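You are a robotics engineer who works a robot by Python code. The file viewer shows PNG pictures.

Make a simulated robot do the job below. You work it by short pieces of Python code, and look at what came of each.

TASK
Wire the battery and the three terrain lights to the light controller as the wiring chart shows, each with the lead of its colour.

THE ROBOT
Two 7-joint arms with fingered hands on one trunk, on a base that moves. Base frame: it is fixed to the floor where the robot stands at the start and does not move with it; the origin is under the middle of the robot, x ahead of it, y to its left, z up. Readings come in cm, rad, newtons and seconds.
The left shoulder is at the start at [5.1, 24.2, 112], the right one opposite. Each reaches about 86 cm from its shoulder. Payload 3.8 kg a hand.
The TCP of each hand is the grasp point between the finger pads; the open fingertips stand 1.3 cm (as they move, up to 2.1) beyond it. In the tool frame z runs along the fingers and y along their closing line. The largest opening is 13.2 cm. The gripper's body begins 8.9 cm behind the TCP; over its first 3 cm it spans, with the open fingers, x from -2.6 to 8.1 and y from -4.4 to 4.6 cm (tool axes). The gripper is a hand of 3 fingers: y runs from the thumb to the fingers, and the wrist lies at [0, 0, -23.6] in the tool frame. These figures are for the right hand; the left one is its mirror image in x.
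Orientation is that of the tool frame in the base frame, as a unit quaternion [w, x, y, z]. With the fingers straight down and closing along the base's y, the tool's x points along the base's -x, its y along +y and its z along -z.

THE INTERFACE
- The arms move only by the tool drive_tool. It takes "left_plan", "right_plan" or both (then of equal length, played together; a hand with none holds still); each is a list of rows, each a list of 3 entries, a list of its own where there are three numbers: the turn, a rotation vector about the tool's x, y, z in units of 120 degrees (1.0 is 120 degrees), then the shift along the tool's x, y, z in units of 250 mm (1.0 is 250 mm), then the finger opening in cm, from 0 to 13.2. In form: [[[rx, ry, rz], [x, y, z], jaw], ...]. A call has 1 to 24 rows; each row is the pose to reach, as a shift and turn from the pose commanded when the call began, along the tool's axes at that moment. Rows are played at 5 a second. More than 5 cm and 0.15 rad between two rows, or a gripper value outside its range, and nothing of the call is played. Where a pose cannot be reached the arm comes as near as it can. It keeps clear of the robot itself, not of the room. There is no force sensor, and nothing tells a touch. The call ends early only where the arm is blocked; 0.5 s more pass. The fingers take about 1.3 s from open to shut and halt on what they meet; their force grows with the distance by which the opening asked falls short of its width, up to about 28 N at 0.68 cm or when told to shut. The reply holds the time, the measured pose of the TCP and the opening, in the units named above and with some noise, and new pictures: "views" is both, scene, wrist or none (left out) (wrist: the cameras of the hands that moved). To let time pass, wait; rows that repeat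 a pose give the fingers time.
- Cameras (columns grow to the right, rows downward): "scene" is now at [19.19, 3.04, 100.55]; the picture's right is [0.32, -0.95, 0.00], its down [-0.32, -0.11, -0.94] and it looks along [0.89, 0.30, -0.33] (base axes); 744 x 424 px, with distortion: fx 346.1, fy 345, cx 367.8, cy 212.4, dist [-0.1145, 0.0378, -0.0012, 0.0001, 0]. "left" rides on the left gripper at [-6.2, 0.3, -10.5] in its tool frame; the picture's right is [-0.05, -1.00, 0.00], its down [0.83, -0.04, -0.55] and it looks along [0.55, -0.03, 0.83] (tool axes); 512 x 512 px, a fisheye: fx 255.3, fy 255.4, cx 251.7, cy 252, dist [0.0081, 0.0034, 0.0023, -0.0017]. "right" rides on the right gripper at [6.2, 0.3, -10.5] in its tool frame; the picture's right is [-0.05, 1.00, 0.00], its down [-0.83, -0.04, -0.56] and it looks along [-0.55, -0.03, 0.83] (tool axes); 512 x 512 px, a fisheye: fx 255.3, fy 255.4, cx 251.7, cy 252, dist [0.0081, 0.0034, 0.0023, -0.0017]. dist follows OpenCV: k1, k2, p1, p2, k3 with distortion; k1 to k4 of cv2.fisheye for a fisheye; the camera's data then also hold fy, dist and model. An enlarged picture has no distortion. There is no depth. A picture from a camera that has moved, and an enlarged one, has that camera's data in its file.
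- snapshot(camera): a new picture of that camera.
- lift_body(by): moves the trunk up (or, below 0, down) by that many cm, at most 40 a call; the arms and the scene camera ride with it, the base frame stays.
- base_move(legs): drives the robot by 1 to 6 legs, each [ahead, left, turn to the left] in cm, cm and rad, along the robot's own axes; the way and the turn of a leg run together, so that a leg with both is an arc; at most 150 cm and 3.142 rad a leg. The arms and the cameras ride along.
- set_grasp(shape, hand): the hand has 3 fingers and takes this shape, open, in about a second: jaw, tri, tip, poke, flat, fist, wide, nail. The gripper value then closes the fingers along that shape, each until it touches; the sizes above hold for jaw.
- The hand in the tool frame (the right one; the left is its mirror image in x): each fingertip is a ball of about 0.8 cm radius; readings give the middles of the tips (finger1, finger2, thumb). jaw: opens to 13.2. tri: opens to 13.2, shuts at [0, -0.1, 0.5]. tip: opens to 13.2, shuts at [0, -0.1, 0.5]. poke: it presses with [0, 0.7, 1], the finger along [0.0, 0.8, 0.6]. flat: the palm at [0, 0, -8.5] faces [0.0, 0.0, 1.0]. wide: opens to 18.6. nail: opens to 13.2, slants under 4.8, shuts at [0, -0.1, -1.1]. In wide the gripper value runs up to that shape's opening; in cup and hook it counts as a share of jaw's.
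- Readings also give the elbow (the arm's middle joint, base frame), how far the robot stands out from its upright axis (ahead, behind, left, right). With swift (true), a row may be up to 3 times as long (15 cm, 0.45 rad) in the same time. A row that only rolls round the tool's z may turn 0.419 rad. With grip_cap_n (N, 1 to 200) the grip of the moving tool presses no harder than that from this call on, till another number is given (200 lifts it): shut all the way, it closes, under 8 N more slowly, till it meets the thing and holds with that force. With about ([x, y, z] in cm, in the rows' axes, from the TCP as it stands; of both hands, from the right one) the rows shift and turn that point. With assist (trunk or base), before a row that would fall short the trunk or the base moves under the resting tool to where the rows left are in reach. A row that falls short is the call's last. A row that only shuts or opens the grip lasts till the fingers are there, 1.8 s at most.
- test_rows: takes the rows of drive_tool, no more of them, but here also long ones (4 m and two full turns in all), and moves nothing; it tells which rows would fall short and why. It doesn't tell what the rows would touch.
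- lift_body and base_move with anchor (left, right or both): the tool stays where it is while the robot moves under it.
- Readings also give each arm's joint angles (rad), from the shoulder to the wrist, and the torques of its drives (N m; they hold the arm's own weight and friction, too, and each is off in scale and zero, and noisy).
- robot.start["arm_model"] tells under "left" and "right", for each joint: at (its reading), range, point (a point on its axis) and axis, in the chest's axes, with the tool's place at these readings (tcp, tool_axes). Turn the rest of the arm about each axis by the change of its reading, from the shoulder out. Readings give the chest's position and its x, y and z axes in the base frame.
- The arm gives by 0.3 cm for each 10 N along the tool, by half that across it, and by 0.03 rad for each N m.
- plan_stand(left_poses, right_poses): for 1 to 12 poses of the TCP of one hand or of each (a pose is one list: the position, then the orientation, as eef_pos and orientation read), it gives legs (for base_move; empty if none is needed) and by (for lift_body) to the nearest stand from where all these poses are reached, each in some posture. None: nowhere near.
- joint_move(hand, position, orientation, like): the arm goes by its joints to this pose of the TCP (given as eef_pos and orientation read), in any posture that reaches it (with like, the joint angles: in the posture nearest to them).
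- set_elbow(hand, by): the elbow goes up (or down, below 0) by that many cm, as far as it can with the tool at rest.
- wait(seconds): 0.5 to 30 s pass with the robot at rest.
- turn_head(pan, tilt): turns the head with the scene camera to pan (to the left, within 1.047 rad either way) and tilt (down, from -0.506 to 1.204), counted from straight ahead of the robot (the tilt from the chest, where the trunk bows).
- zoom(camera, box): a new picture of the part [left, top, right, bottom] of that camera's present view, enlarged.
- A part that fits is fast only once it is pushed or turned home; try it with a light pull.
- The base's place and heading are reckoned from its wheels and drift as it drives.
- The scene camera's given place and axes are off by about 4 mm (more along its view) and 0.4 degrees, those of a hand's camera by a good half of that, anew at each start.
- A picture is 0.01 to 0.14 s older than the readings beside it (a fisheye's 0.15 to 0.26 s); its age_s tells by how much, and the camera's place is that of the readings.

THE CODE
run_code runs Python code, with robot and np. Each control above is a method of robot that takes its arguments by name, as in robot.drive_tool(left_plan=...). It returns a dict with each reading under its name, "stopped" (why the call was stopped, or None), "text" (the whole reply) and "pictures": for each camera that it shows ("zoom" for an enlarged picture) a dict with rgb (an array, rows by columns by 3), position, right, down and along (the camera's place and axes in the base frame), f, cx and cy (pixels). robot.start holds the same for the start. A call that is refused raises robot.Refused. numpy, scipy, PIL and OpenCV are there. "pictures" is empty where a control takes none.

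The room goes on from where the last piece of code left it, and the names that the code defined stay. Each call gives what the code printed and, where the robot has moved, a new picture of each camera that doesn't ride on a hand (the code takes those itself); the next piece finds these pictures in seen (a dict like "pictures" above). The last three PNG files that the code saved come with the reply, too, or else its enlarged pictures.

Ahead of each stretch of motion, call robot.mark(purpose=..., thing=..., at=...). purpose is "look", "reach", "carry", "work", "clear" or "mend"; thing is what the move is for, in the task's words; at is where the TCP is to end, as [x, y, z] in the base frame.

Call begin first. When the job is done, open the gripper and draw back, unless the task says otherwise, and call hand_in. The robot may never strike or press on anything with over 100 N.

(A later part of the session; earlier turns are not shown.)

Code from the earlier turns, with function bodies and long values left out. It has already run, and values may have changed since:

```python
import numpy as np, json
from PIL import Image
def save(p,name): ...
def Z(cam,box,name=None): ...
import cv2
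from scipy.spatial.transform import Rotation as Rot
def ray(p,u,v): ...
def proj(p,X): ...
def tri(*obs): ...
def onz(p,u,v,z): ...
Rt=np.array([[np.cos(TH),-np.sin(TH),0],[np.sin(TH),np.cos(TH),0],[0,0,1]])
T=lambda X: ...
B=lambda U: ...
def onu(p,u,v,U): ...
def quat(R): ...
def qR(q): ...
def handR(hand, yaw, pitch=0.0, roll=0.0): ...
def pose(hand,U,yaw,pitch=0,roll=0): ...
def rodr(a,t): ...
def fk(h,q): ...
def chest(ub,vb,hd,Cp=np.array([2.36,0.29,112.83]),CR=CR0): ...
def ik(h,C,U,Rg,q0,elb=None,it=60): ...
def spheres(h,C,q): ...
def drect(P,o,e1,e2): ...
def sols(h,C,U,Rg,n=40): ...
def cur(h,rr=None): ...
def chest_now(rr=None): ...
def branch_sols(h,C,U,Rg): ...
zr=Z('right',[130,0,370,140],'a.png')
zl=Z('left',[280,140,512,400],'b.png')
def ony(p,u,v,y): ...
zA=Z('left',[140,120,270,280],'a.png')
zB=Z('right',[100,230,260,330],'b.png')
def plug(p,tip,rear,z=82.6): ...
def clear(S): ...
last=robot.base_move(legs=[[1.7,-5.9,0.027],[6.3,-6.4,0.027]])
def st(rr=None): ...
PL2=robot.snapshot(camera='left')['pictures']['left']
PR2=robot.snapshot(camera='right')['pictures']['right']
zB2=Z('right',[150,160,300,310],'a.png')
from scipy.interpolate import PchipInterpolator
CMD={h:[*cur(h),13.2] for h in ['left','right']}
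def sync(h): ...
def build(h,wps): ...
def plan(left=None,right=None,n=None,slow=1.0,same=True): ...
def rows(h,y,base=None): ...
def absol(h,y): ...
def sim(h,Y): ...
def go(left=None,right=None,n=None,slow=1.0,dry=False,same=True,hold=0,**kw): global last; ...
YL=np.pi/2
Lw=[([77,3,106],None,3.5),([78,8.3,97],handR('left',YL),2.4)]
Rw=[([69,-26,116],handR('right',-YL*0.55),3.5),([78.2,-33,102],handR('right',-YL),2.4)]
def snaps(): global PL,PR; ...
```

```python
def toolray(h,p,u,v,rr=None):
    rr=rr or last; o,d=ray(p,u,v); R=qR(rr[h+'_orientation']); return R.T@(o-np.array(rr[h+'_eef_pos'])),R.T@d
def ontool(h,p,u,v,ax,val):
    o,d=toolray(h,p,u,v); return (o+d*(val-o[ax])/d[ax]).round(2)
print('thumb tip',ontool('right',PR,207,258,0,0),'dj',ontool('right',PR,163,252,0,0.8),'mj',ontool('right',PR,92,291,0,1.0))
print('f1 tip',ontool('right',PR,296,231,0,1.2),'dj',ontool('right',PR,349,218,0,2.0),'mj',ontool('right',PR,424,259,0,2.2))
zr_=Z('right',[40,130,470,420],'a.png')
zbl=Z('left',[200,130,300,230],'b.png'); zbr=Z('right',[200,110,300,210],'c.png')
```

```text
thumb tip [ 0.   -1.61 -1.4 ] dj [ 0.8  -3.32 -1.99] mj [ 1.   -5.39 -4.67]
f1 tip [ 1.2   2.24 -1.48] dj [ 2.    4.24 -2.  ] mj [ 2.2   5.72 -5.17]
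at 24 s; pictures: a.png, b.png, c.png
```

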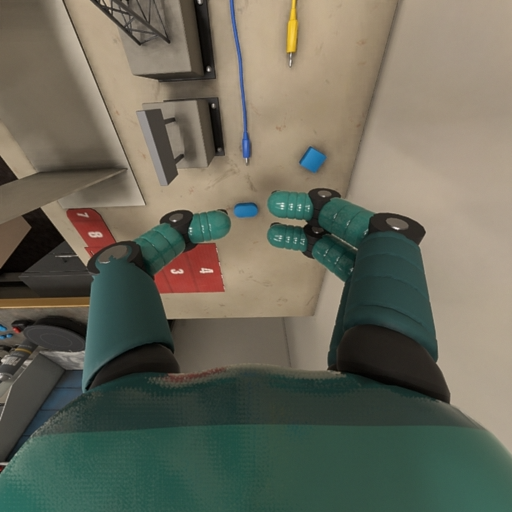

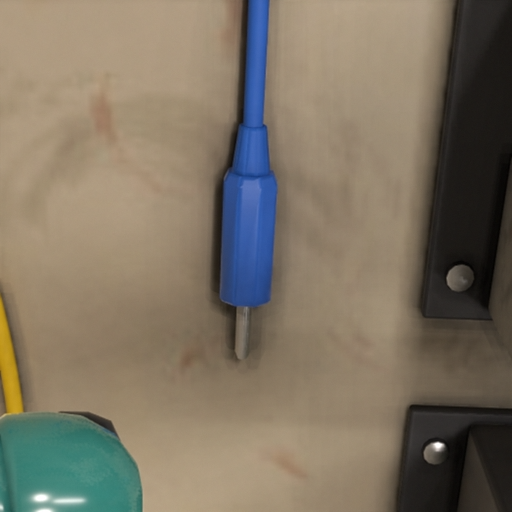

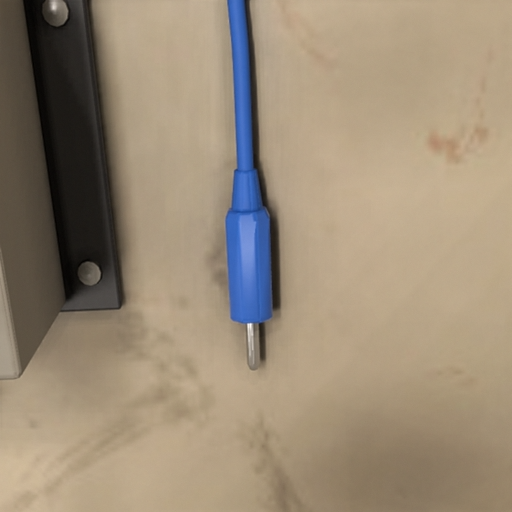

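```python
bL=plug(zbl,(241,360),(250,178)); shL=T(onz(zbl,245,303,82.6)); print(bL,shL)
bR=plug(zbr,(253,369),(248,213)); shR=T(onz(zbr,251,320,82.6)); print(bR,shR)
print('table z check',T(tri((zbl,241,360),(zA,229,197))[0]),T(tri((zbl,460,277),(zA,301,160))[0]))
print('box back',T(onz(zbl,490,318,82.4)),T(onz(zbr,65,298,82.4)))
robot.mark(purpose='reach',thing='blue lead',at=list(B([78,8.3,83.3])))
go(left=[([81,8.3,98.5],None,None)])
last=robot.set_grasp(shape='jaw',hand='left'); last=robot.set_grasp(shape='jaw',hand='right')
CMD['left'][2]=CMD['right'][2]=13.2
st()
```

```text
(array([78.13, 11.88, 82.6 ]), array([78.09,  7.94, 82.6 ]), 3.94, 89.4) [78.09 10.57 82.6 ]
(array([ 78.06, -36.09,  82.6 ]), array([ 78.18, -32.15,  82.6 ]), 3.94, -91.7) [ 78.09 -34.79  82.6 ]
table z check [78.07 11.67 82.76] [73.64  9.46 83.44]
box back [72.66 10.72 82.4 ] [ 73.22 -34.01  82.4 ]
t 26.6 stopped None chest [ 23.3 -14.7 118.3]
left [80.66  8.22 98.57] yaw 89.7 z [-0.003  0.003 -1.   ] gap 13.19 q [ 1.75  0.96 -1.59  1.29  1.84 -1.42  0.65] elb [ 56.  24. 126.] {'chart': 25.6, 'card': 36.6, 'mast': 13.3, 'wall': 11.3}
    tips [[-1.28, 7.28, 0.59], [1.18, 7.27, 0.65], [-0.06, -7.62, 0.42]]
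right [ 78.16 -33.1  101.96] yaw -90.0 z [ 0.003 -0.    -1.   ] gap 13.04 q [ 1.74  0.93 -1.43  1.4   1.78 -1.53  0.82] elb [ 56. -53. 126.] {'chart': 11.0, 'card': 85.0, 'mast': 14.2, 'wall': 13.7}
    tips [[1.16, 7.29, 0.6], [-1.18, 7.35, 0.62], [0.03, -7.31, 0.56]]
at 27 s; pictures: scene
```

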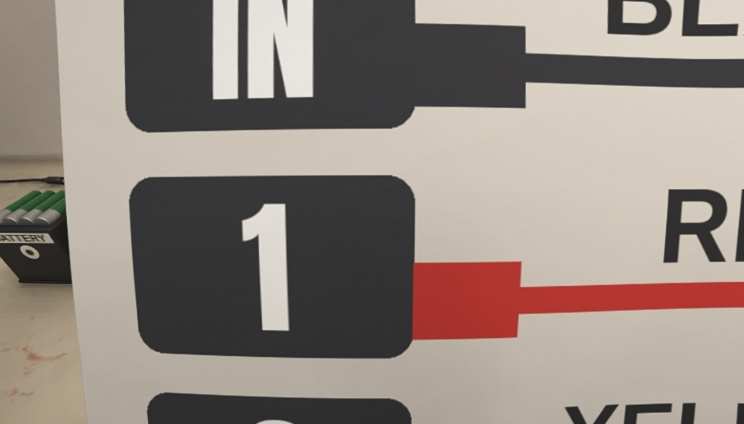

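```python
sync('left');sync('right')
Lw=[([80,8.4,96],handR('left',np.radians(89.4)),2.4),([78.2,8.5,89.5],None,2.4)]
Rw=[([78.6,-32.8,99],handR('right',np.radians(-91.7)),2.4),([78.2,-32.7,91],None,2.4)]
go([Lw[0]],[Rw[0]],n=6); go([Lw[1]],[Rw[1]],n=5); st(); snaps()
print('thumb mj',ontool('right',PR,120,270,0,1.0))
zbl=Z('left',[180,140,330,290],'b.png'); zbr=Z('right',[180,140,330,290],'c.png')
```

```text
t 29.9 stopped None chest [ 23.4 -14.7 118.2]
left [78.37  8.49 89.38] yaw 89.7 z [ 0.004 -0.005 -1.   ] gap 2.42 q [ 1.62  0.97 -1.64  1.41  1.75 -1.23  0.73] elb [ 55.  25. 122.] {'chart': 24.2, 'card': 34.0, 'mast': 5.7, 'wall': 13.7}
    tips [[-1.18, 2.09, 0.59], [1.17, 1.95, 0.5], [-0.01, -2.07, 0.45]]
right [ 78.08 -32.52  91.16] yaw -91.8 z [-0.    -0.003 -1.   ] gap 2.31 q [ 1.59  0.87 -1.49  1.41  1.67 -1.36  0.88] elb [ 57. -52. 121.] {'chart': 7.3, 'card': 84.7, 'mast': 6.2, 'wall': 13.9}
    tips [[1.22, 2.08, 0.52], [-1.27, 1.97, 0.47], [0.06, -2.07, 0.41]]
thumb mj [ 1.   -4.76 -3.57]
at 30 s; pictures: scene, both.png, b.png, c.png
```

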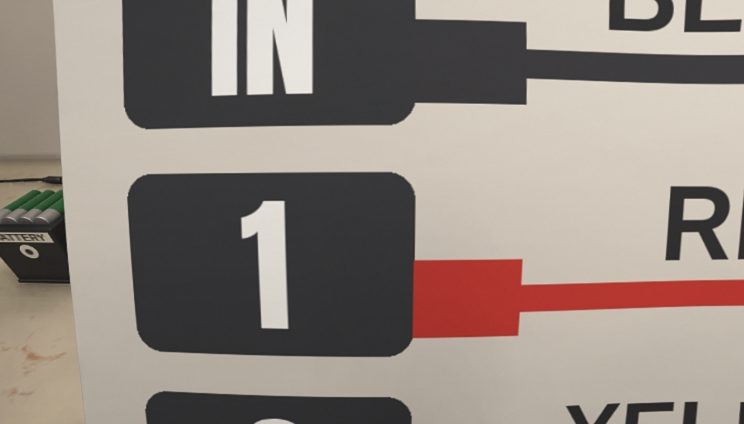

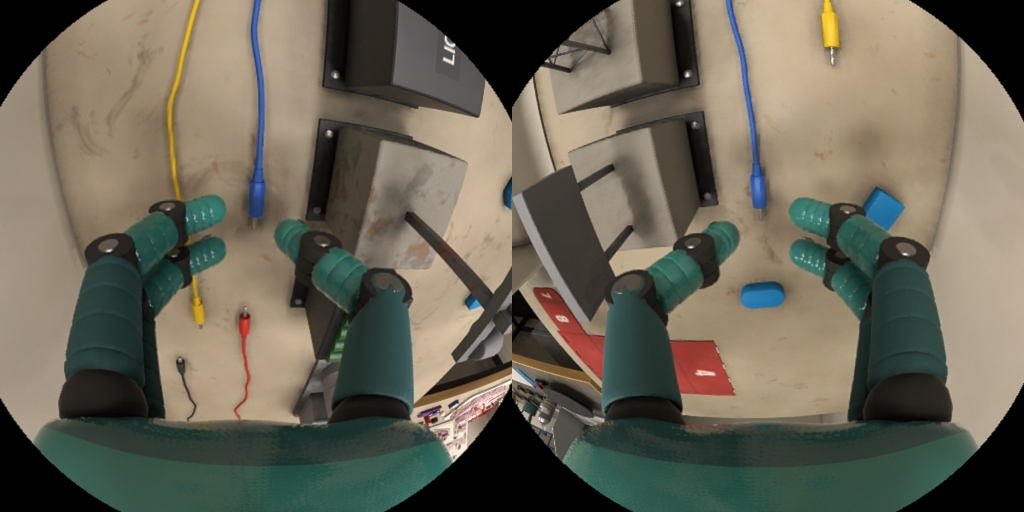

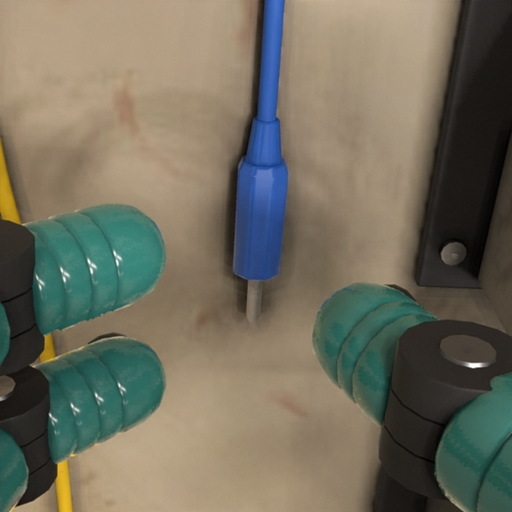

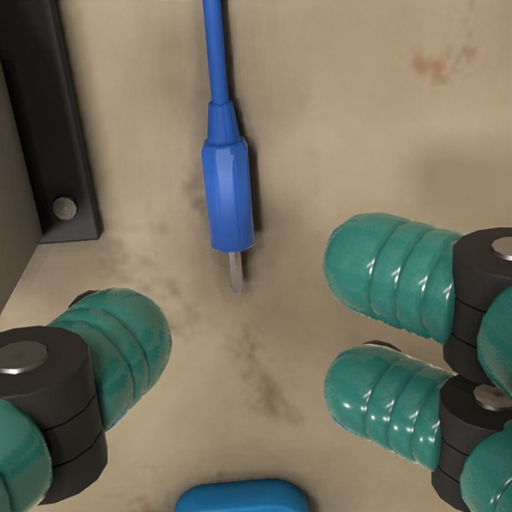

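```python
zk=Z('right',[40,110,230,340],'a.png'); zk2=Z('left',[300,110,490,340],'b.png')
bL2=plug(zbl,(252,324),(265,165)); shL2=T(onz(zbl,256,275,82.6)); print(bL2,shL2)
bR2=plug(zbr,(237,295),(224,143)); shR2=T(onz(zbr,233,247,82.6)); print(bR2,shR2)
print('tipL',T(tri((zbl,252,324),(zA,229,197))[0]), 'tipR',T(tri((zbr,225,103),(zB2,135,299))[0]))
for h,p,uv in [('left',zbl,[(110,258),(117,383),(366,335)]),('right',zbr,[(378,268),(372,391),(120,341)])]:
    R=qR(last[h+'_orientation']); 
    for t in last[h+'_fingertips']: print(h,t,proj(p,np.array(last[h+'_eef_pos'])+R@np.array(t)).round(0))
```

```text
(array([78.1 , 11.98, 82.6 ]), array([78.03,  7.99, 82.6 ]), 3.99, 89.0) [78.08 10.65 82.6 ]
(array([ 77.79, -36.1 ,  82.6 ]), array([ 77.84, -31.99,  82.6 ]), 4.11, -90.7) [ 77.81 -34.69  82.6 ]
tipL [78.02 11.54 83.14] tipR [ 77.97 -30.93  82.62]
left [-1.18, 2.09, 0.59] [113. 244.]
left [1.17, 1.95, 0.5] [126. 380.]
left [-0.01, -2.07, 0.45] [380. 330.]
right [1.22, 2.08, 0.52] [365. 249.]
right [-1.27, 1.97, 0.47] [354. 388.]
right [0.06, -2.07, 0.41] [102. 332.]
at 30 s; pictures: a.png, b.png
```

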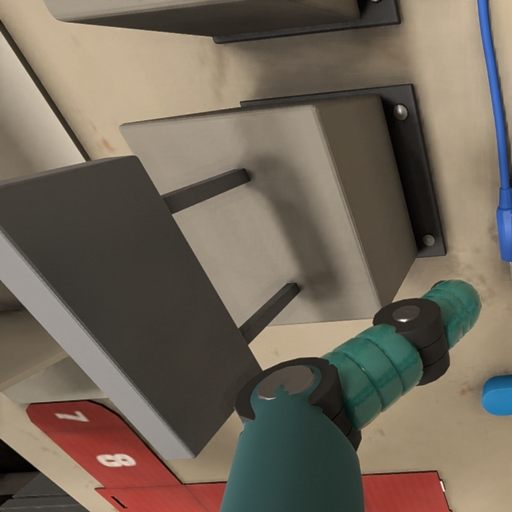

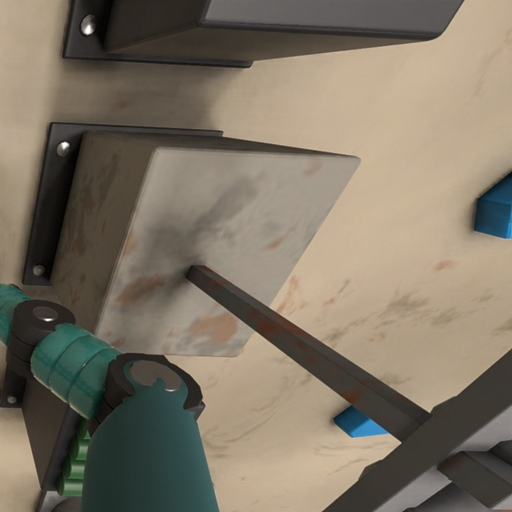

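```python
def projN(p,X):
    d=X-p['position']; c=np.stack([d@p['right'],d@p['down'],d@p['along']],-1)
    f=p['f']; fy=p.get('fy',f); m=p.get('model')
    if m=='fisheye':
        r=np.hypot(c[...,0],c[...,1])+1e-9; t=np.arctan2(r,c[...,2]); k=p['dist']; td=t*(1+k[0]*t**2+k[1]*t**4+k[2]*t**6+k[3]*t**8)
        x,y=c[...,0]/r*td,c[...,1]/r*td
    else:
        x,y=c[...,0]/c[...,2],c[...,1]/c[...,2]
        if m=='radial':
            k1,k2,p1,p2,k3=p['dist']; r2=x*x+y*y; s=1+k1*r2+k2*r2**2+k3*r2**3
            x,y=x*s+2*p1*x*y+p2*(r2+2*x*x), y*s+p1*(r2+2*y*y)+2*p2*x*y
    return (f*x+p['cx']).astype(np.float32),(fy*y+p['cy']).astype(np.float32)
def ortho(p,u0,u1,v0,v1,z,s=20):
    # up = +u, left = +v
    uu=u1-np.arange(int((u1-u0)*s))/s; vv=v1-np.arange(int((v1-v0)*s))/s
    V,U=np.meshgrid(vv,uu); X=np.stack([U,V,np.full_like(U,z)],-1)@Rt.T
    return cv2.remap(p['rgb'],*projN(p,X),cv2.INTER_CUBIC)
HIST=[('left',PL2),('right',PR2),('left',PL),('right',PR)]
a=ortho(PL2,70,92,-8,14,82.2); b=ortho(PL,70,92,-8,14,82.2); c=ortho(PR2,70,92,-44,-22,82.2); d=ortho(PR,70,92,-44,-22,82.2)
Image.fromarray(np.vstack([np.hstack([a,b]),np.hstack([c,d])])).save('a.png')
print('knuckle R',ontool('right',zk,240,392,0,0.3),ontool('right',zk,225,480,0,0),'L',ontool('left',zk2,203,400,0,-0.3),ontool('left',zk2,210,470,0,0))
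print('box back top R',T(onz(zk,317,105,89)),T(onz(zk,379,312,89)),'L',T(onz(zk2,155,148,89)),T(onz(zk2,100,345,89)))
print('front top R',T(onz(zk,121,125,89)),'L',T(onz(zk2,359,157,89)),T(onz(zk2,236,355,89)))
```

```text
knuckle R [ 0.3  -6.22 -3.87] [ 0.   -5.35 -6.01] L [-0.3  -6.08 -4.31] [ 0.   -5.3  -6.02]
box back top R [ 73.07 -26.73  89.  ] [ 72.88 -33.63  89.  ] L [72.96  3.38 89.  ] [72.53 10.03 89.  ]
front top R [ 67.2  -26.74  89.  ] L [67.25  3.32 89.  ] [67.17 10.23 89.  ]
at 30 s; pictures: a.png
```

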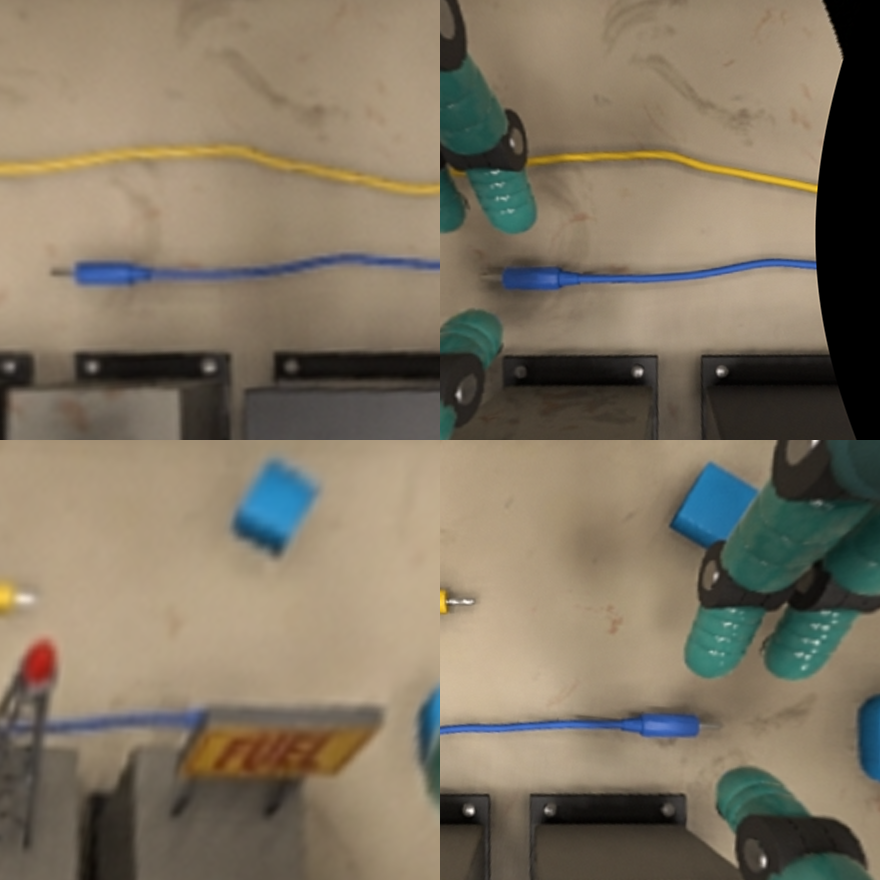

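```python
from PIL import ImageDraw
OFF={'left':np.array([0.13,-0.12,0]),'right':np.array([-0.235,-0.147,0])}
def corr(p,h):
    q=dict(p); q['position']=p['position']+OFF[h][0]*p['right']+OFF[h][1]*p['down']+OFF[h][2]*p['along']; return q
def avg_read(n=8):
    rs=[robot.snapshot(camera='scene') for i in range(n)]
    return rs
rs=avg_read(3); print([k for k in rs[0].keys()]); 
for r_ in rs: print(r_.get('left_fingertips'),r_.get('left_eef_pos'))
def circ(dr,p,X,r_,col):
    o=p['position']; d=X-o; D=np.linalg.norm(d); d/=D; e1=np.cross(d,[0,0,1.]); e1/=np.linalg.norm(e1); e2=np.cross(d,e1)
    rr=r_*D/np.sqrt(D*D-r_*r_)
    for t in np.linspace(0,2*np.pi,60):
        u,v=proj(p,X+rr*(np.cos(t)*e1+np.sin(t)*e2)); dr.ellipse([u-0.7,v-0.7,u+0.7,v+0.7],fill=col)
ims=[]
for h,p in [('left',zbl),('right',zbr)]:
    im=Image.fromarray(p['rgb']); dr=ImageDraw.Draw(im); R=qR(last[h+'_orientation'])
    for t in last[h+'_fingertips']: circ(dr,corr(p,h),np.array(last[h+'_eef_pos'])+R@np.array(t),0.8,(255,0,0))
    ims.append(np.array(im))
Image.fromarray(np.hstack(ims)).save('a.png')
```

```text
['stopped', 'text', 'taken', 'pictures']
None None
None None
None None
at 30 s; pictures: a.png
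```

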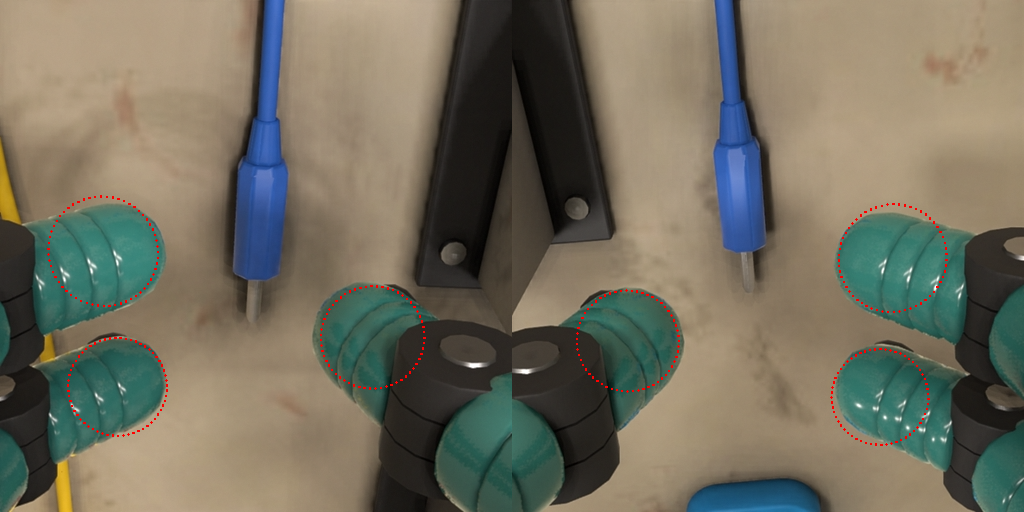

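```python
def plugm(p,h,sh,rear,z=82.6):
    q=corr(p,h); a=T(onz(q,*sh,z)); b=T(onz(q,*rear,z)); d=a-b
    return a,np.arctan2(d[1],d[0]),round(float(np.linalg.norm(d)),2)
sL,yL,_=plugm(zbl,'left',(252,324),(267,120)); sL=T(onz(corr(zbl,'left'),256,275,82.6))
sR,yR,_=plugm(zbr,'right',(237,295),(220,103)); sR=T(onz(corr(zbr,'right'),233,247,82.6))
print(sL,np.degrees(yL),sR,np.degrees(yR))
dirv=lambda y:np.array([np.cos(y),np.sin(y),0])
GR=2.05
gL=sL-GR*dirv(yL); gR=sR-GR*dirv(yR); print(gL,gR)
zblA,zbrA=zbl,zbr; HIST+=[('left',zbl),('right',zbr)]
sync('left');sync('right')
r6=np.radians(6)
go([([gL[0]+0.8,gL[1],86.0],handR('left',yL,0,r6),2.0)],[([gR[0]+1.0,gR[1],86.0],handR('right',yR,0,-r6),2.0)],n=5); st(); snaps()
zbl=Z('left',[180,150,330,300],'b.png'); zbr=Z('right',[180,150,330,300],'c.png')
```

```text
[77.95 10.51 82.6 ] 89.3041340604912 [ 77.59 -34.51  82.6 ] -90.45653041409912
[77.92510305  8.46015119 82.6       ] [ 77.60633414 -32.46006508  82.6       ]
t 31.3 stopped None chest [ 23.4 -14.7 118.1]
left [78.89  8.63 86.23] yaw 89.4 z [-0.102  0.003 -0.995] gap 1.97 q [ 1.56  0.85 -1.63  1.2   1.81 -1.3   0.61] elb [ 57.  23. 119.] {'chart': 23.7, 'card': 35.0, 'mast': 6.6, 'wall': 10.9}
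    tips [[-1.19, 1.86, 0.55], [1.2, 1.82, 0.44], [0.03, -1.95, 0.38]]
right [ 78.82 -32.66  85.92] yaw -90.4 z [-0.105 -0.002 -0.994] gap 1.97 q [ 1.51  0.74 -1.49  1.17  1.7  -1.38  0.72] elb [ 58. -50. 117.] {'chart': 3.1, 'card': 85.5, 'mast': 5.7, 'wall': 10.9}
    tips [[1.15, 1.78, 0.44], [-1.19, 1.77, 0.47], [-0.03, -1.97, 0.42]]
at 31 s; pictures: scene, both.png, b.png, c.png
```

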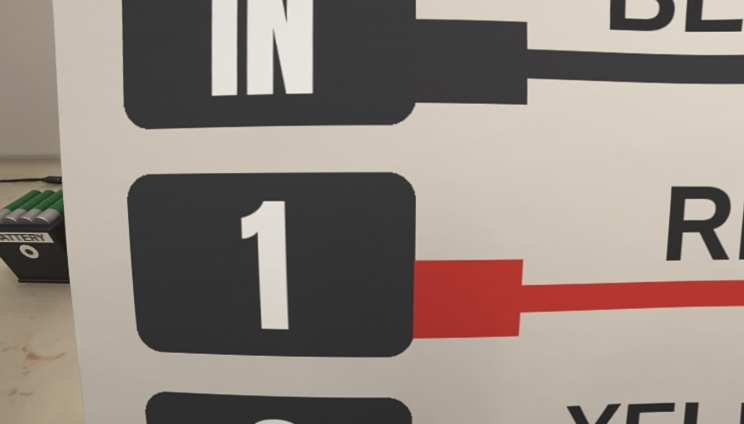

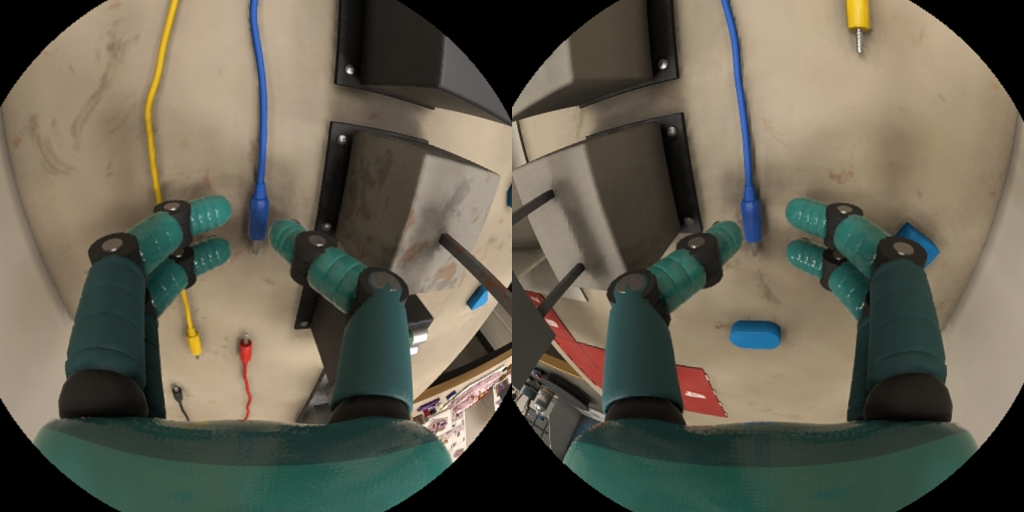

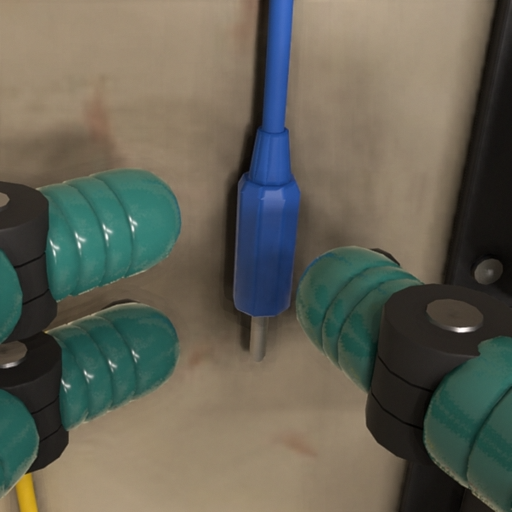

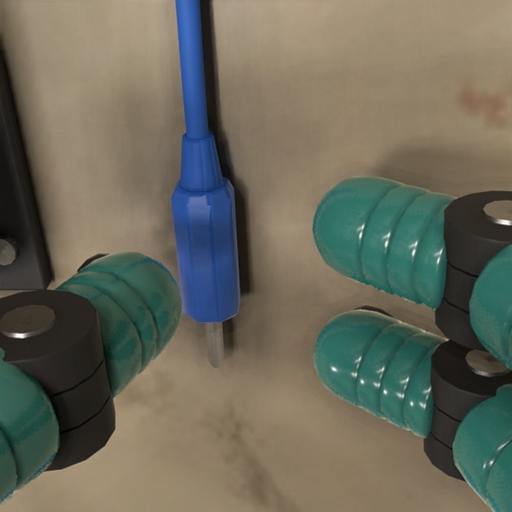

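```python
cl=lambda p:corr(p,'left'); cr=lambda p:corr(p,'right')
def T3(*o):
    X,e=tri(*o); return T(X),e
print('L screw',T3((cl(zblA),453,253),(cl(zbl),488,271)),'tip',T3((cl(zblA),252,324),(cl(zbl),258,362)),'relief',T3((cl(zblA),267,120),(cl(zbl),274,131)),'stain',T3((cl(zblA),288,404),(cl(zbl),297,445)),T3((cl(zblA),124,98),(cl(zbl),99,98)))
print('R tip',T3((cr(zbrA),237,295),(cr(zbr),217,368)),'relief',T3((cr(zbrA),220,103),(cr(zbr),198,137)),'plate',T3((cr(zbrA),100,238),(cr(zbr),50,287)),'stain',T3((cr(zbrA),433,67),(cr(zbr),478,101)))
print('L',T(onz(cl(zbl),262,311,82.6)),T(onz(cl(zbl),258,362,82.6)),T(onz(cl(zbl),274,131,82.6)))
print('R',T(onz(cr(zbr),213,316,82.6)),T(onz(cr(zbr),217,368,82.6)),T(onz(cr(zbr),198,137,82.6)))
print('box L',T(onz(cl(PL),427,146,89)),T(onz(cl(PL),385,268,89)),'R',T(onz(cr(PR),71,146,89)),T(onz(cr(PR),116,274,89)))
for h,p in [('left',cl(PL)),('right',cr(PR))]:
    U,R=cur(h); print(h,'knuckle outer',(U+R@np.array([0,-6.2,-4.0])).round(2))
```

```text
L screw (array([73.19,  9.97, 81.97]), [0.03, 0.03]) tip (array([77.93, 12.29, 81.76]), [0.03, 0.03]) relief (array([77.87,  7.13, 81.59]), [0.04, 0.04]) stain (array([76.79, 14.91, 81.54]), [0.01, 0.01]) (array([81.25,  7.16, 79.86]), [0.14, 0.14])
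R tip (array([ 77.56, -35.87,  82.67]), [0.0, 0.0]) relief (array([ 77.63, -30.87,  82.72]), [0.02, 0.02]) plate (array([ 74.14, -34.13,  82.27]), [0.01, 0.01]) stain (array([ 82.39, -30.39,  82.91]), [0.08, 0.08])
L [78.02 10.43 82.6 ] [78.04 11.67 82.6 ] [78.01  6.76 82.6 ]
R [ 77.57 -34.63  82.6 ] [ 77.56 -35.92  82.6 ] [ 77.62 -30.93  82.6 ]
box L [73.18  2.76 89.  ] [73.39  8.07 89.  ] R [ 72.85 -26.65  89.  ] [ 72.94 -32.42  89.  ]
left knuckle outer [73.13  8.69 90.84]
right knuckle outer [ 73.08 -32.6   90.55]
at 31 s; pictures: none, as the robot has not moved
```

```python
def scale_fit(pa,pb,box,z,s=20):
    a=ortho(pa,*box,z,s); b=ortho(pb,*box,z,s)
    def prep(im):
        im=im.astype(np.float32); g=im.mean(2); bad=((im[...,1]>im[...,0]+8)&(im[...,1]>im[...,2]-25))|(g<3)
        g=cv2.GaussianBlur(g,(0,0),2.0); g=g-cv2.GaussianBlur(g,(0,0),12)
        return g,cv2.dilate(bad.astype(np.uint8),np.ones((31,31)))==0
    ga,ma=prep(a); gb,mb=prep(b); H,W=ga.shape; best=[]
    from scipy.optimize import minimize
    def f(x):
        M=cv2.getRotationMatrix2D((W/2,H/2),x[3],1+x[2]/100); M[:,2]+=x[:2]
        w=cv2.warpAffine(gb,M,(W,H)); m=(cv2.warpAffine(mb.astype(np.uint8),M,(W,H))>0)&ma
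        return -np.corrcoef(w[m],ga[m])[0,1]
    r_=min((minimize(f,[x0,y0,0,0],method='Powell') for x0 in(-8,0,8) for y0 in (-5,5)),key=lambda r:r.fun)
    k=1+r_.x[2]/100; ha=pa['position'][2]-z; hb=pb['position'][2]-z
    dz=(1-k)/(1/hb-k/ha) if True else 0
    return r_.x.round(2),round(r_.fun,2),'z',round(z+dz,2)
for pa in (PL2,HIST[2][1]): print(scale_fit(cl(pa),cl(PL),(73.2,88,-4,8),82.2))
print(scale_fit(cl(PL2),cl(HIST[2][1]),(73.2,90,-4,10),82.2))
print(scale_fit(cr(HIST[3][1]),cr(PR),(73.2,86,-33,-20),82.2))
```

```text
numpy/lib/_function_base_impl.py:571: RuntimeWarning: Mean of empty slice.
  avg = a.mean(axis, **keepdims_kw)
numpy/_core/_methods.py:136: RuntimeWarning: invalid value encountered in divide
  ret = um.true_divide(
numpy/lib/_function_base_impl.py:3057: RuntimeWarning: Degrees of freedom <= 0 for slice
  c = cov(x, y, rowvar, dtype=dtype)
numpy/lib/_function_base_impl.py:2914: RuntimeWarning: divide by zero encountered in divide
  c *= np.true_divide(1, fact)
numpy/lib/_function_base_impl.py:2914: RuntimeWarning: invalid value encountered in multiply
  c *= np.true_divide(1, fact)
numpy/lib/_function_base_impl.py:3065: RuntimeWarning: invalid value encountered in divide
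  c /= stddev[:, None]
numpy/lib/_function_base_impl.py:3066: RuntimeWarning: invalid value encountered in divide
  c /= stddev[None, :]
(array([10.9 , -0.86,  2.54, -0.51]), np.float64(-0.83), 'z', np.float64(81.65))
(array([-2.27,  1.45,  0.71, -0.05]), np.float64(-0.96), 'z', np.float64(81.68))
(array([12.95, -3.11,  1.32, -0.32]), np.float64(-0.85), 'z', np.float64(81.79))
(array([-0.51,  0.72, -0.04,  0.  ]), np.float64(-0.95), 'z', np.float64(82.22))
at 31 s; pictures: none, as the robot has not moved
```

```python
CAM={'left':dict(pos=np.array([-6.2,0.3,-10.5])),'right':dict(pos=np.array([6.2,0.3,-10.5]))}
s0=robot.start
for h in CAM:
    p=s0['pictures'][h]; R=qR(s0[h+'_orientation'])
    CAM[h]=dict(p,position=R.T@(p['position']-np.array(s0[h+'_eef_pos'])),right=R.T@p['right'],down=R.T@p['down'],along=R.T@p['along']); print(h,CAM[h]['position'],CAM[h]['along'])
def overlay(h,rgb,tips,k=8,w=26):
    p=corr(CAM[h],h); tiles=[]
    for t in tips:
        X=np.array(t,float); c=proj(p,X); x0,y0=int(c[0])-w,int(c[1])-w
        im=Image.fromarray(rgb[y0:y0+2*w,x0:x0+2*w]).resize((2*w*k,2*w*k),Image.BICUBIC); dr=ImageDraw.Draw(im)
        d=X-p['position']; D=np.linalg.norm(d); d/=D; e1=np.cross(d,[0,0,1.]); e1/=np.linalg.norm(e1); e2=np.cross(d,e1)
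        for a in np.linspace(0,2*np.pi,50):
            u,v=(proj(p,X+0.8*(np.cos(a)*e1+np.sin(a)*e2))-[x0,y0]+0.5)*k; dr.ellipse([u-1,v-1,u+1,v+1],fill=(255,0,0))
        tiles.append(np.array(im))
    return np.hstack(tiles)
Image.fromarray(np.vstack([overlay('left',PL2['rgb'],[[-1.2,7.42,0.5],[1.2,7.42,0.5],[0,-7.5,0.4]]),overlay('right',PR2['rgb'],[[1.2,7.42,0.5],[-1.2,7.42,0.5],[0,-7.5,0.4]])])).save('a.png')
```

```text
left [ -6.13078774   0.38773921 -10.35      ] [ 0.55356169 -0.03029294  0.8322    ]
right [  6.02030796   0.14795969 -10.41      ] [-0.55475869 -0.02879054  0.8315    ]
at 31 s; pictures: a.png
```

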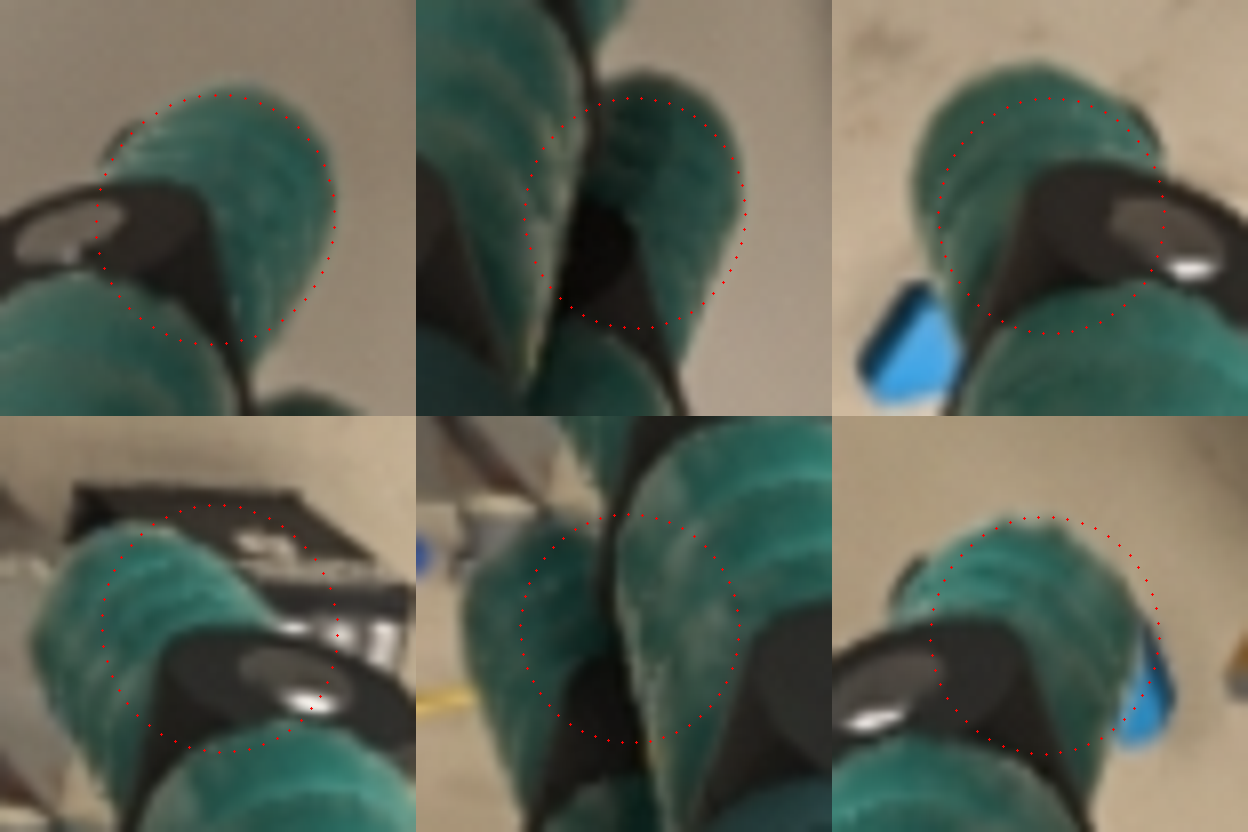

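```python
for h in ['left','right']:
    R=qR(last[h+'_orientation']); X=np.array(last[h+'_eef_pos'])
    for i in range(3):
        p=robot.snapshot(camera=h)['pictures'][h]; print(h,(R.T@(p['position']-X)).round(3),(R.T@p['along']).round(4),(R.T@p['right']).round(4))
    print(' start',CAM[h]['position'].round(3),CAM[h]['along'].round(4),CAM[h]['right'].round(4))
print(robot.start['text'][-1800:])
```

```text
left [ -6.3     0.427 -10.169] [ 0.5535 -0.0305  0.8323] [-0.0521 -0.9987 -0.0019]
left [ -6.3     0.427 -10.169] [ 0.5535 -0.0305  0.8323] [-0.0521 -0.9987 -0.0019]
left [ -6.3     0.427 -10.169] [ 0.5535 -0.0305  0.8323] [-0.0521 -0.9987 -0.0019]
 start [ -6.131   0.388 -10.35 ] [ 0.5536 -0.0303  0.8322] [-0.0522 -0.9986 -0.0016]
right [  6.232   0.451 -10.526] [-0.5537 -0.0315  0.8321] [-0.0535  0.9986  0.0022]
right [  6.232   0.451 -10.526] [-0.5537 -0.0315  0.8321] [-0.0535  0.9986  0.0022]
right [  6.232   0.451 -10.526] [-0.5537 -0.0315  0.8321] [-0.0535  0.9986  0.0022]
 start [  6.02    0.148 -10.41 ] [-0.5548 -0.0288  0.8315] [-5.040e-02  9.988e-01  9.000e-04]
time: 0.0
left_eef_pos: [27.17, 34.52, 110.03]
left_orientation: [0.0, -0.001, 1.0, 0.0]
left_finger_gap: 13.2
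left_shape: jaw
left_fingertips: [[-1.19, 7.46, 0.48], [1.22, 7.38, 0.5], [0.04, -7.5, 0.37]]
left_joint angles: [0.431, 1.759, 0.686, 2.232, -0.923, 2.011, -0.578]
left_joint torques: [4.02, 10.14, 4.42, -2.88, -0.14, 0.04, -0.1]
left_elbow: [10.66, 55.17, 119.34]
right_eef_pos: [30.5, 0.06, 113.35]
right_orientation: [0.0, 0.001, 1.0, 0.0]
right_finger_gap: 13.19
right_shape: jaw
right_fingertips: [[1.28, 7.42, 0.51], [-1.13, 7.34, 0.53], [0.04, -7.51, 0.45]]
right_joint angles: [2.168, 0.667, -0.859, 1.932, 2.072, -1.915, 0.335]
right_joint torques: [13.29, 4.05, 5.52, -2.09, 0.02, -0.06, 0.03]
right_elbow: [37.25, -26.39, 125.56]
trunk travel left (down, up): [-42.5, 5.7]
robot x, y, heading: [0.02, -0.19, 0.003]
stands out: [44.2, 28.0, 62.1, 33.6]
chest position: [2.38, 0.1, 112.83]
chest axes: [[0.9391, 0.0, -0.3436], [0.0, 1.0, 0.0], [0.3436, 0.0, 0.9391]]
head pan, tilt: [0.328, 0.34]
at 31 s; pictures: none, as the robot has not moved
```

```python
MOUNT={'left':np.array([-6.22,0.2,-10.49]),'right':np.array([6.33,0.27,-10.55])}
def orth(M):
    u,_,vt=np.linalg.svd(M); return u@vt
def axes(p): return np.column_stack([p['right'],p['down'],p['along']])
CAX={}
for h,(rt,al) in {'left':([-0.0522,-0.9986,0.0],[0.554,-0.029,0.832]),'right':([-0.0522,0.9986,0.0],[-0.554,-0.029,0.832])}.items():
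    rt=np.array(rt);al=np.array(al); CAX[h]=orth(np.column_stack([rt,np.cross(al,rt),al]))
HR={}
def look(h,box=None,name=None):
    # picture whose pose is: commanded TCP position, measured orientation, fitted mount
    f=robot.snapshot(camera=h)['pictures'][h]
    Rb=orth(orth(axes(f))@CAX[h].T+qR(last[h+'_orientation'])); HR[h]=Rt.T@Rb
    p=f if box is None else robot.zoom(camera=h,box=[int(b) for b in box])['pictures']['zoom']
    A=Rb@CAX[h]@orth(axes(f)).T@axes(p)
    q=dict(p,position=B(CMD[h][0])+Rb@MOUNT[h],right=A[:,0],down=A[:,1],along=A[:,2],U=CMD[h][0].copy(),R=HR[h].copy())
    if name: save(q,name)
    return q
ims=[];zz={}
for h in ['left','right']:
    p=look(h,[180,150,330,300]); zz[h]=p; im=Image.fromarray(p['rgb']); dr=ImageDraw.Draw(im)
    for t in last[h+'_fingertips']: circ(dr,p,B(p['U']+p['R']@np.array(t)),0.8,(255,0,0))
    ims.append(np.array(im)); print(h,CMD[h][0].round(2),p['position'],robot.snapshot(camera=h)['pictures'][h]['position'])
Image.fromarray(np.hstack(ims)).save('a.png')
for z in (82.3,82.1):
    print(z,'L',T(onz(zz['left'],262,311,z)),T(onz(zz['left'],258,362,z)),T(onz(zz['left'],274,131,z)))
    print(z,'R',T(onz(zz['right'],213,316,z)),T(onz(zz['right'],217,368,z)),T(onz(zz['right'],198,137,z)))
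print(last['left_joint torques'],last['right_joint torques'])
```

```text
left [78.73  8.46 86.  ] [78.54668848 14.99428758 96.40326113] [78.88 15.14 96.29]
right [ 78.61 -32.46  86.  ] [ 83.19788564 -12.93887271  96.44153158] [ 83.62 -13.17  96.32]
82.3 L [77.75 10.74 82.3 ] [77.76 12.02 82.3 ] [77.73  6.94 82.3 ]
82.3 R [ 77.36 -34.77  82.3 ] [ 77.33 -36.09  82.3 ] [ 77.4  -30.94  82.3 ]
82.1 L [77.71 10.85 82.1 ] [77.72 12.16 82.1 ] [77.7   7.01 82.1 ]
82.1 R [ 77.32 -34.89  82.1 ] [ 77.3  -36.24  82.1 ] [ 77.36 -31.    82.1 ]
[16.54, 5.68, 5.71, -1.78, 0.05, 0.02, -0.16] [17.54, 6.14, 5.74, -0.16, -0.01, -0.05, 0.06]
at 31 s; pictures: a.png
```

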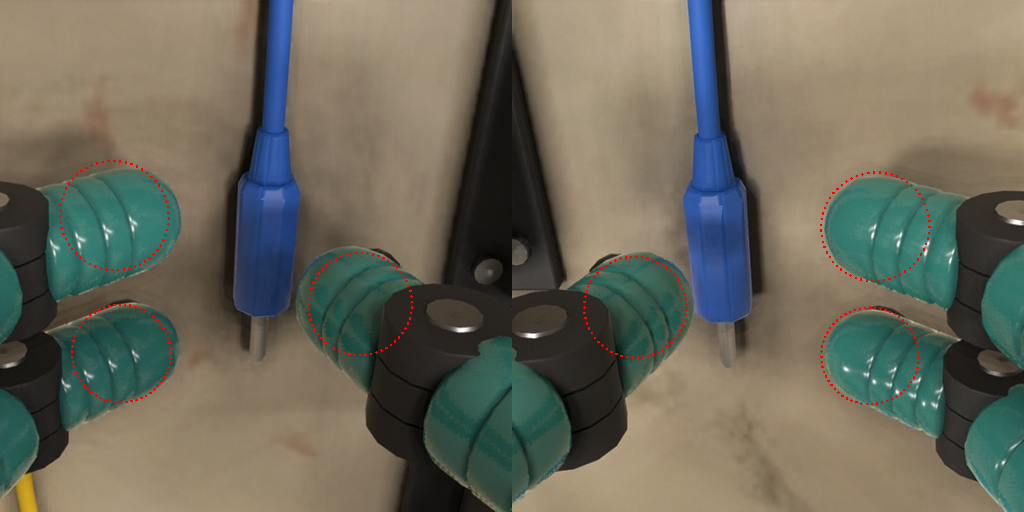

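```python
last=robot.set_elbow(hand='right',by=5); st()
rd=np.radians
go([([78.31,8.75,84.6],handR('left',rd(89.6),0,rd(10)),2.0),([78.31,8.75,83.27],None,2.0)],
   [([77.92,-32.72,84.6],handR('right',rd(-90.7),0,rd(-10)),2.0),([77.92,-32.72,83.42],None,2.0)],n=6); st()
print(last['left_joint torques'],last['right_joint torques'])
def pair(box=[180,150,330,300],name='a.png'):
    global zl,zr
    zl=look('left',box); zr=look('right',box); Image.fromarray(np.hstack([zl['rgb'],zr['rgb']])).save(name)
snaps(); pair()
```

```text
t 32.3 stopped None chest [ 23.4 -14.7 118.1]
left [78.74  8.56 85.84] yaw 89.4 z [-0.106 -0.001 -0.994] gap 1.97 q [ 1.56  0.85 -1.63  1.2   1.81 -1.3   0.6 ] elb [ 57.  23. 119.] {'chart': 23.7, 'card': 34.9, 'mast': 6.6, 'wall': 10.9}
    tips [[-1.19, 1.86, 0.55], [1.2, 1.82, 0.44], [0.03, -1.95, 0.38]]
right [ 78.7  -32.75  85.89] yaw -90.5 z [-0.105 -0.002 -0.994] gap 1.97 q [ 1.7   0.72 -1.86  1.17  1.99 -1.19  0.67] elb [ 59. -48. 122.] {'chart': 6.0, 'card': 85.5, 'mast': 5.6, 'wall': 10.9}
    tips [[1.15, 1.78, 0.44], [-1.19, 1.77, 0.47], [-0.03, -1.97, 0.42]]
t 33.9 stopped None chest [ 23.3 -14.7 118.3]
left [78.59  8.66 83.63] yaw 89.5 z [-0.167  0.    -0.986] gap 2.03 q [ 1.52  0.78 -1.65  1.06  1.86 -1.33  0.52] elb [ 57.  21. 118.] {'chart': 22.6, 'card': 36.0, 'mast': 7.2, 'wall': 9.6}
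    tips [[-1.24, 1.68, 0.48], [1.17, 1.7, 0.51], [0.03, -1.95, 0.38]]
right [ 78.17 -32.82  83.78] yaw -90.5 z [-0.17   0.    -0.985] gap 2.02 q [ 1.64  0.66 -1.87  1.06  2.04 -1.23  0.59] elb [ 59. -46. 120.] {'chart': 4.2, 'card': 85.8, 'mast': 5.8, 'wall': 9.9}
    tips [[1.19, 1.78, 0.51], [-1.19, 1.77, 0.47], [-0.03, -1.97, 0.42]]
[13.29, 4.36, 3.24, 0.07, 0.16, -0.08, -0.04] [15.02, 4.42, 3.15, -0.35, 0.29, -0.3, 0.04]
at 34 s; pictures: scene, both.png, a.png
```

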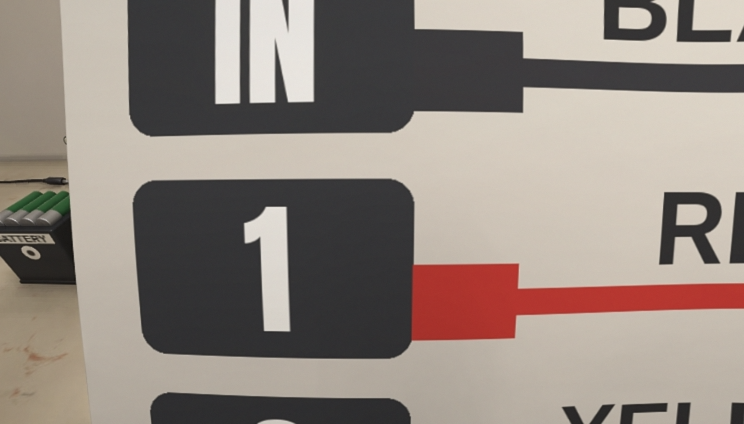

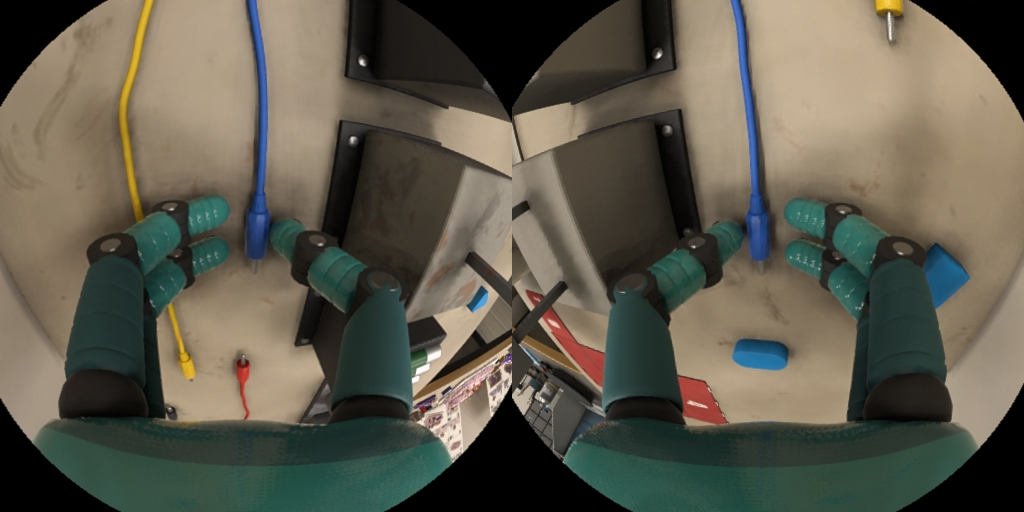

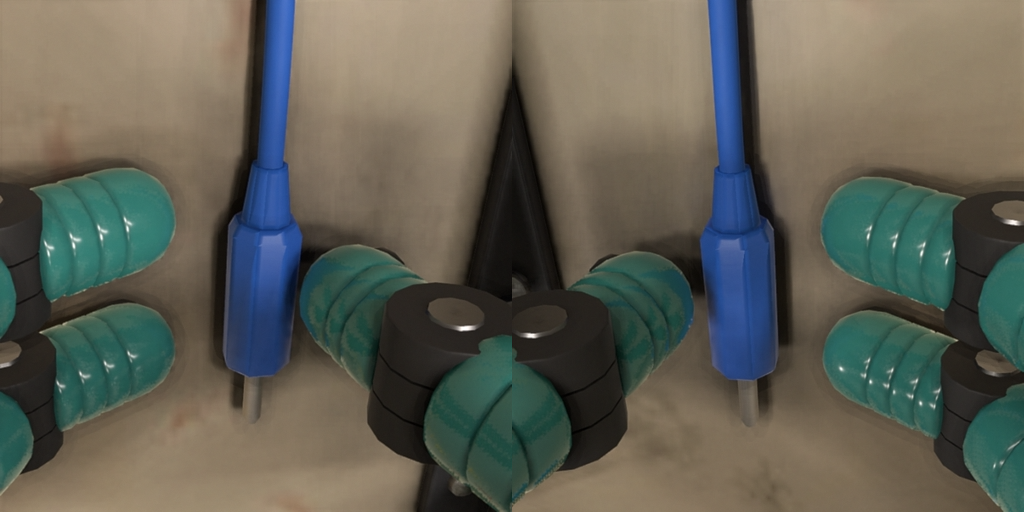

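```python
def intool(p,X): return (p['R'].T@(np.array(X)-p['U'])).round(2)
for p,z,pts in [(zl,82.29,[(257,368),(251,423),(265,232),(270,165),(224,300),(298,300)]),(zr,82.38,[(744-512,370),(750-512,427),(738-512,236),(733-512,169),(704-512,300),(776-512,300)])]:
    print(p['f'],[intool(p,T(onz(p,*uv,z))).tolist() for uv in pts])
```

```text
800.8 [[1.81, -0.45, 1.07], [3.04, -0.41, 1.06], [-0.81, -0.41, 1.06], [-1.91, -0.42, 1.07], [0.4, 0.18, 0.96], [0.45, -1.06, 1.17]]
800.8 [[-1.82, -0.37, 1.12], [-3.12, -0.33, 1.12], [0.8, -0.3, 1.11], [1.92, -0.31, 1.11], [-0.41, -0.96, 1.22], [-0.35, 0.26, 1.01]]
at 34 s; pictures: none, as the robot has not moved
```

```python
go([([78.68,8.47,83.33],handR('left',rd(89.6),0,rd(3)),1.7)],[([78.3,-32.44,83.4],handR('right',rd(-90.7),0,rd(-3)),1.7)],n=3)
def grip(hs,g,cap=None,n=1):
    global last
    kw={h+'_plan':[[[0,0,0],[0,0,0],g]]*n for h in hs}
    if cap: kw['grip_cap_n']=cap
    last=robot.drive_tool(**kw)
    for h in hs: CMD[h][2]=g
grip(['left','right'],0,15); st(); pair(name='a.png')
robot.mark(purpose='carry',thing='blue lead',at=list(B([64,-12.5,86.9])))
go([([78.9,8.47,86.3],None,0)],[([78.6,-32.44,86.4],None,0)],n=4); st(); pair(name='b.png')
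```

```text
t 36.3 stopped None chest [ 23.3 -14.7 118.1]
left [78.89  8.6  83.67] yaw 89.6 z [-0.054 -0.001 -0.999] gap 0.58 q [ 1.53  0.85 -1.66  1.24  1.77 -1.21  0.65] elb [ 57.  23. 118.] {'chart': 23.9, 'card': 34.5, 'mast': 5.9, 'wall': 12.1}
    tips [[-1.23, 0.86, 0.49], [1.14, 1.01, 0.48], [-0.05, -0.86, 0.38]]
right [ 78.55 -32.44  83.45] yaw -90.5 z [-0.053 -0.003 -0.999] gap 0.48 q [ 1.68  0.72 -1.9   1.23  1.94 -1.08  0.73] elb [ 58. -48. 121.] {'chart': 5.6, 'card': 85.3, 'mast': 4.6, 'wall': 12.5}
    tips [[1.19, 0.93, 0.48], [-1.26, 0.98, 0.51], [-0.02, -1.04, 0.42]]
t 37.6 stopped None chest [ 23.3 -14.7 118.1]
left [78.96  8.55 86.31] yaw 89.6 z [-0.054 -0.001 -0.999] gap 0.0 q [ 1.56  0.88 -1.64  1.26  1.78 -1.25  0.65] elb [ 56.  24. 120.] {'chart': 24.2, 'card': 34.5, 'mast': 6.2, 'wall': 11.9}
    tips [[-1.29, 0.41, 0.41], [1.14, 0.52, 0.37], [0.03, -0.43, 0.24]]
right [ 78.72 -32.61  86.37] yaw -90.6 z [-0.054 -0.004 -0.999] gap 0.0 q [ 1.72  0.75 -1.87  1.25  1.95 -1.14  0.72] elb [ 58. -48. 123.] {'chart': 7.0, 'card': 85.2, 'mast': 5.2, 'wall': 12.1}
    tips [[1.18, 0.54, 0.46], [-1.2, 0.49, 0.47], [-0.01, -0.51, 0.4]]
at 38 s; pictures: scene, a.png, b.png
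```

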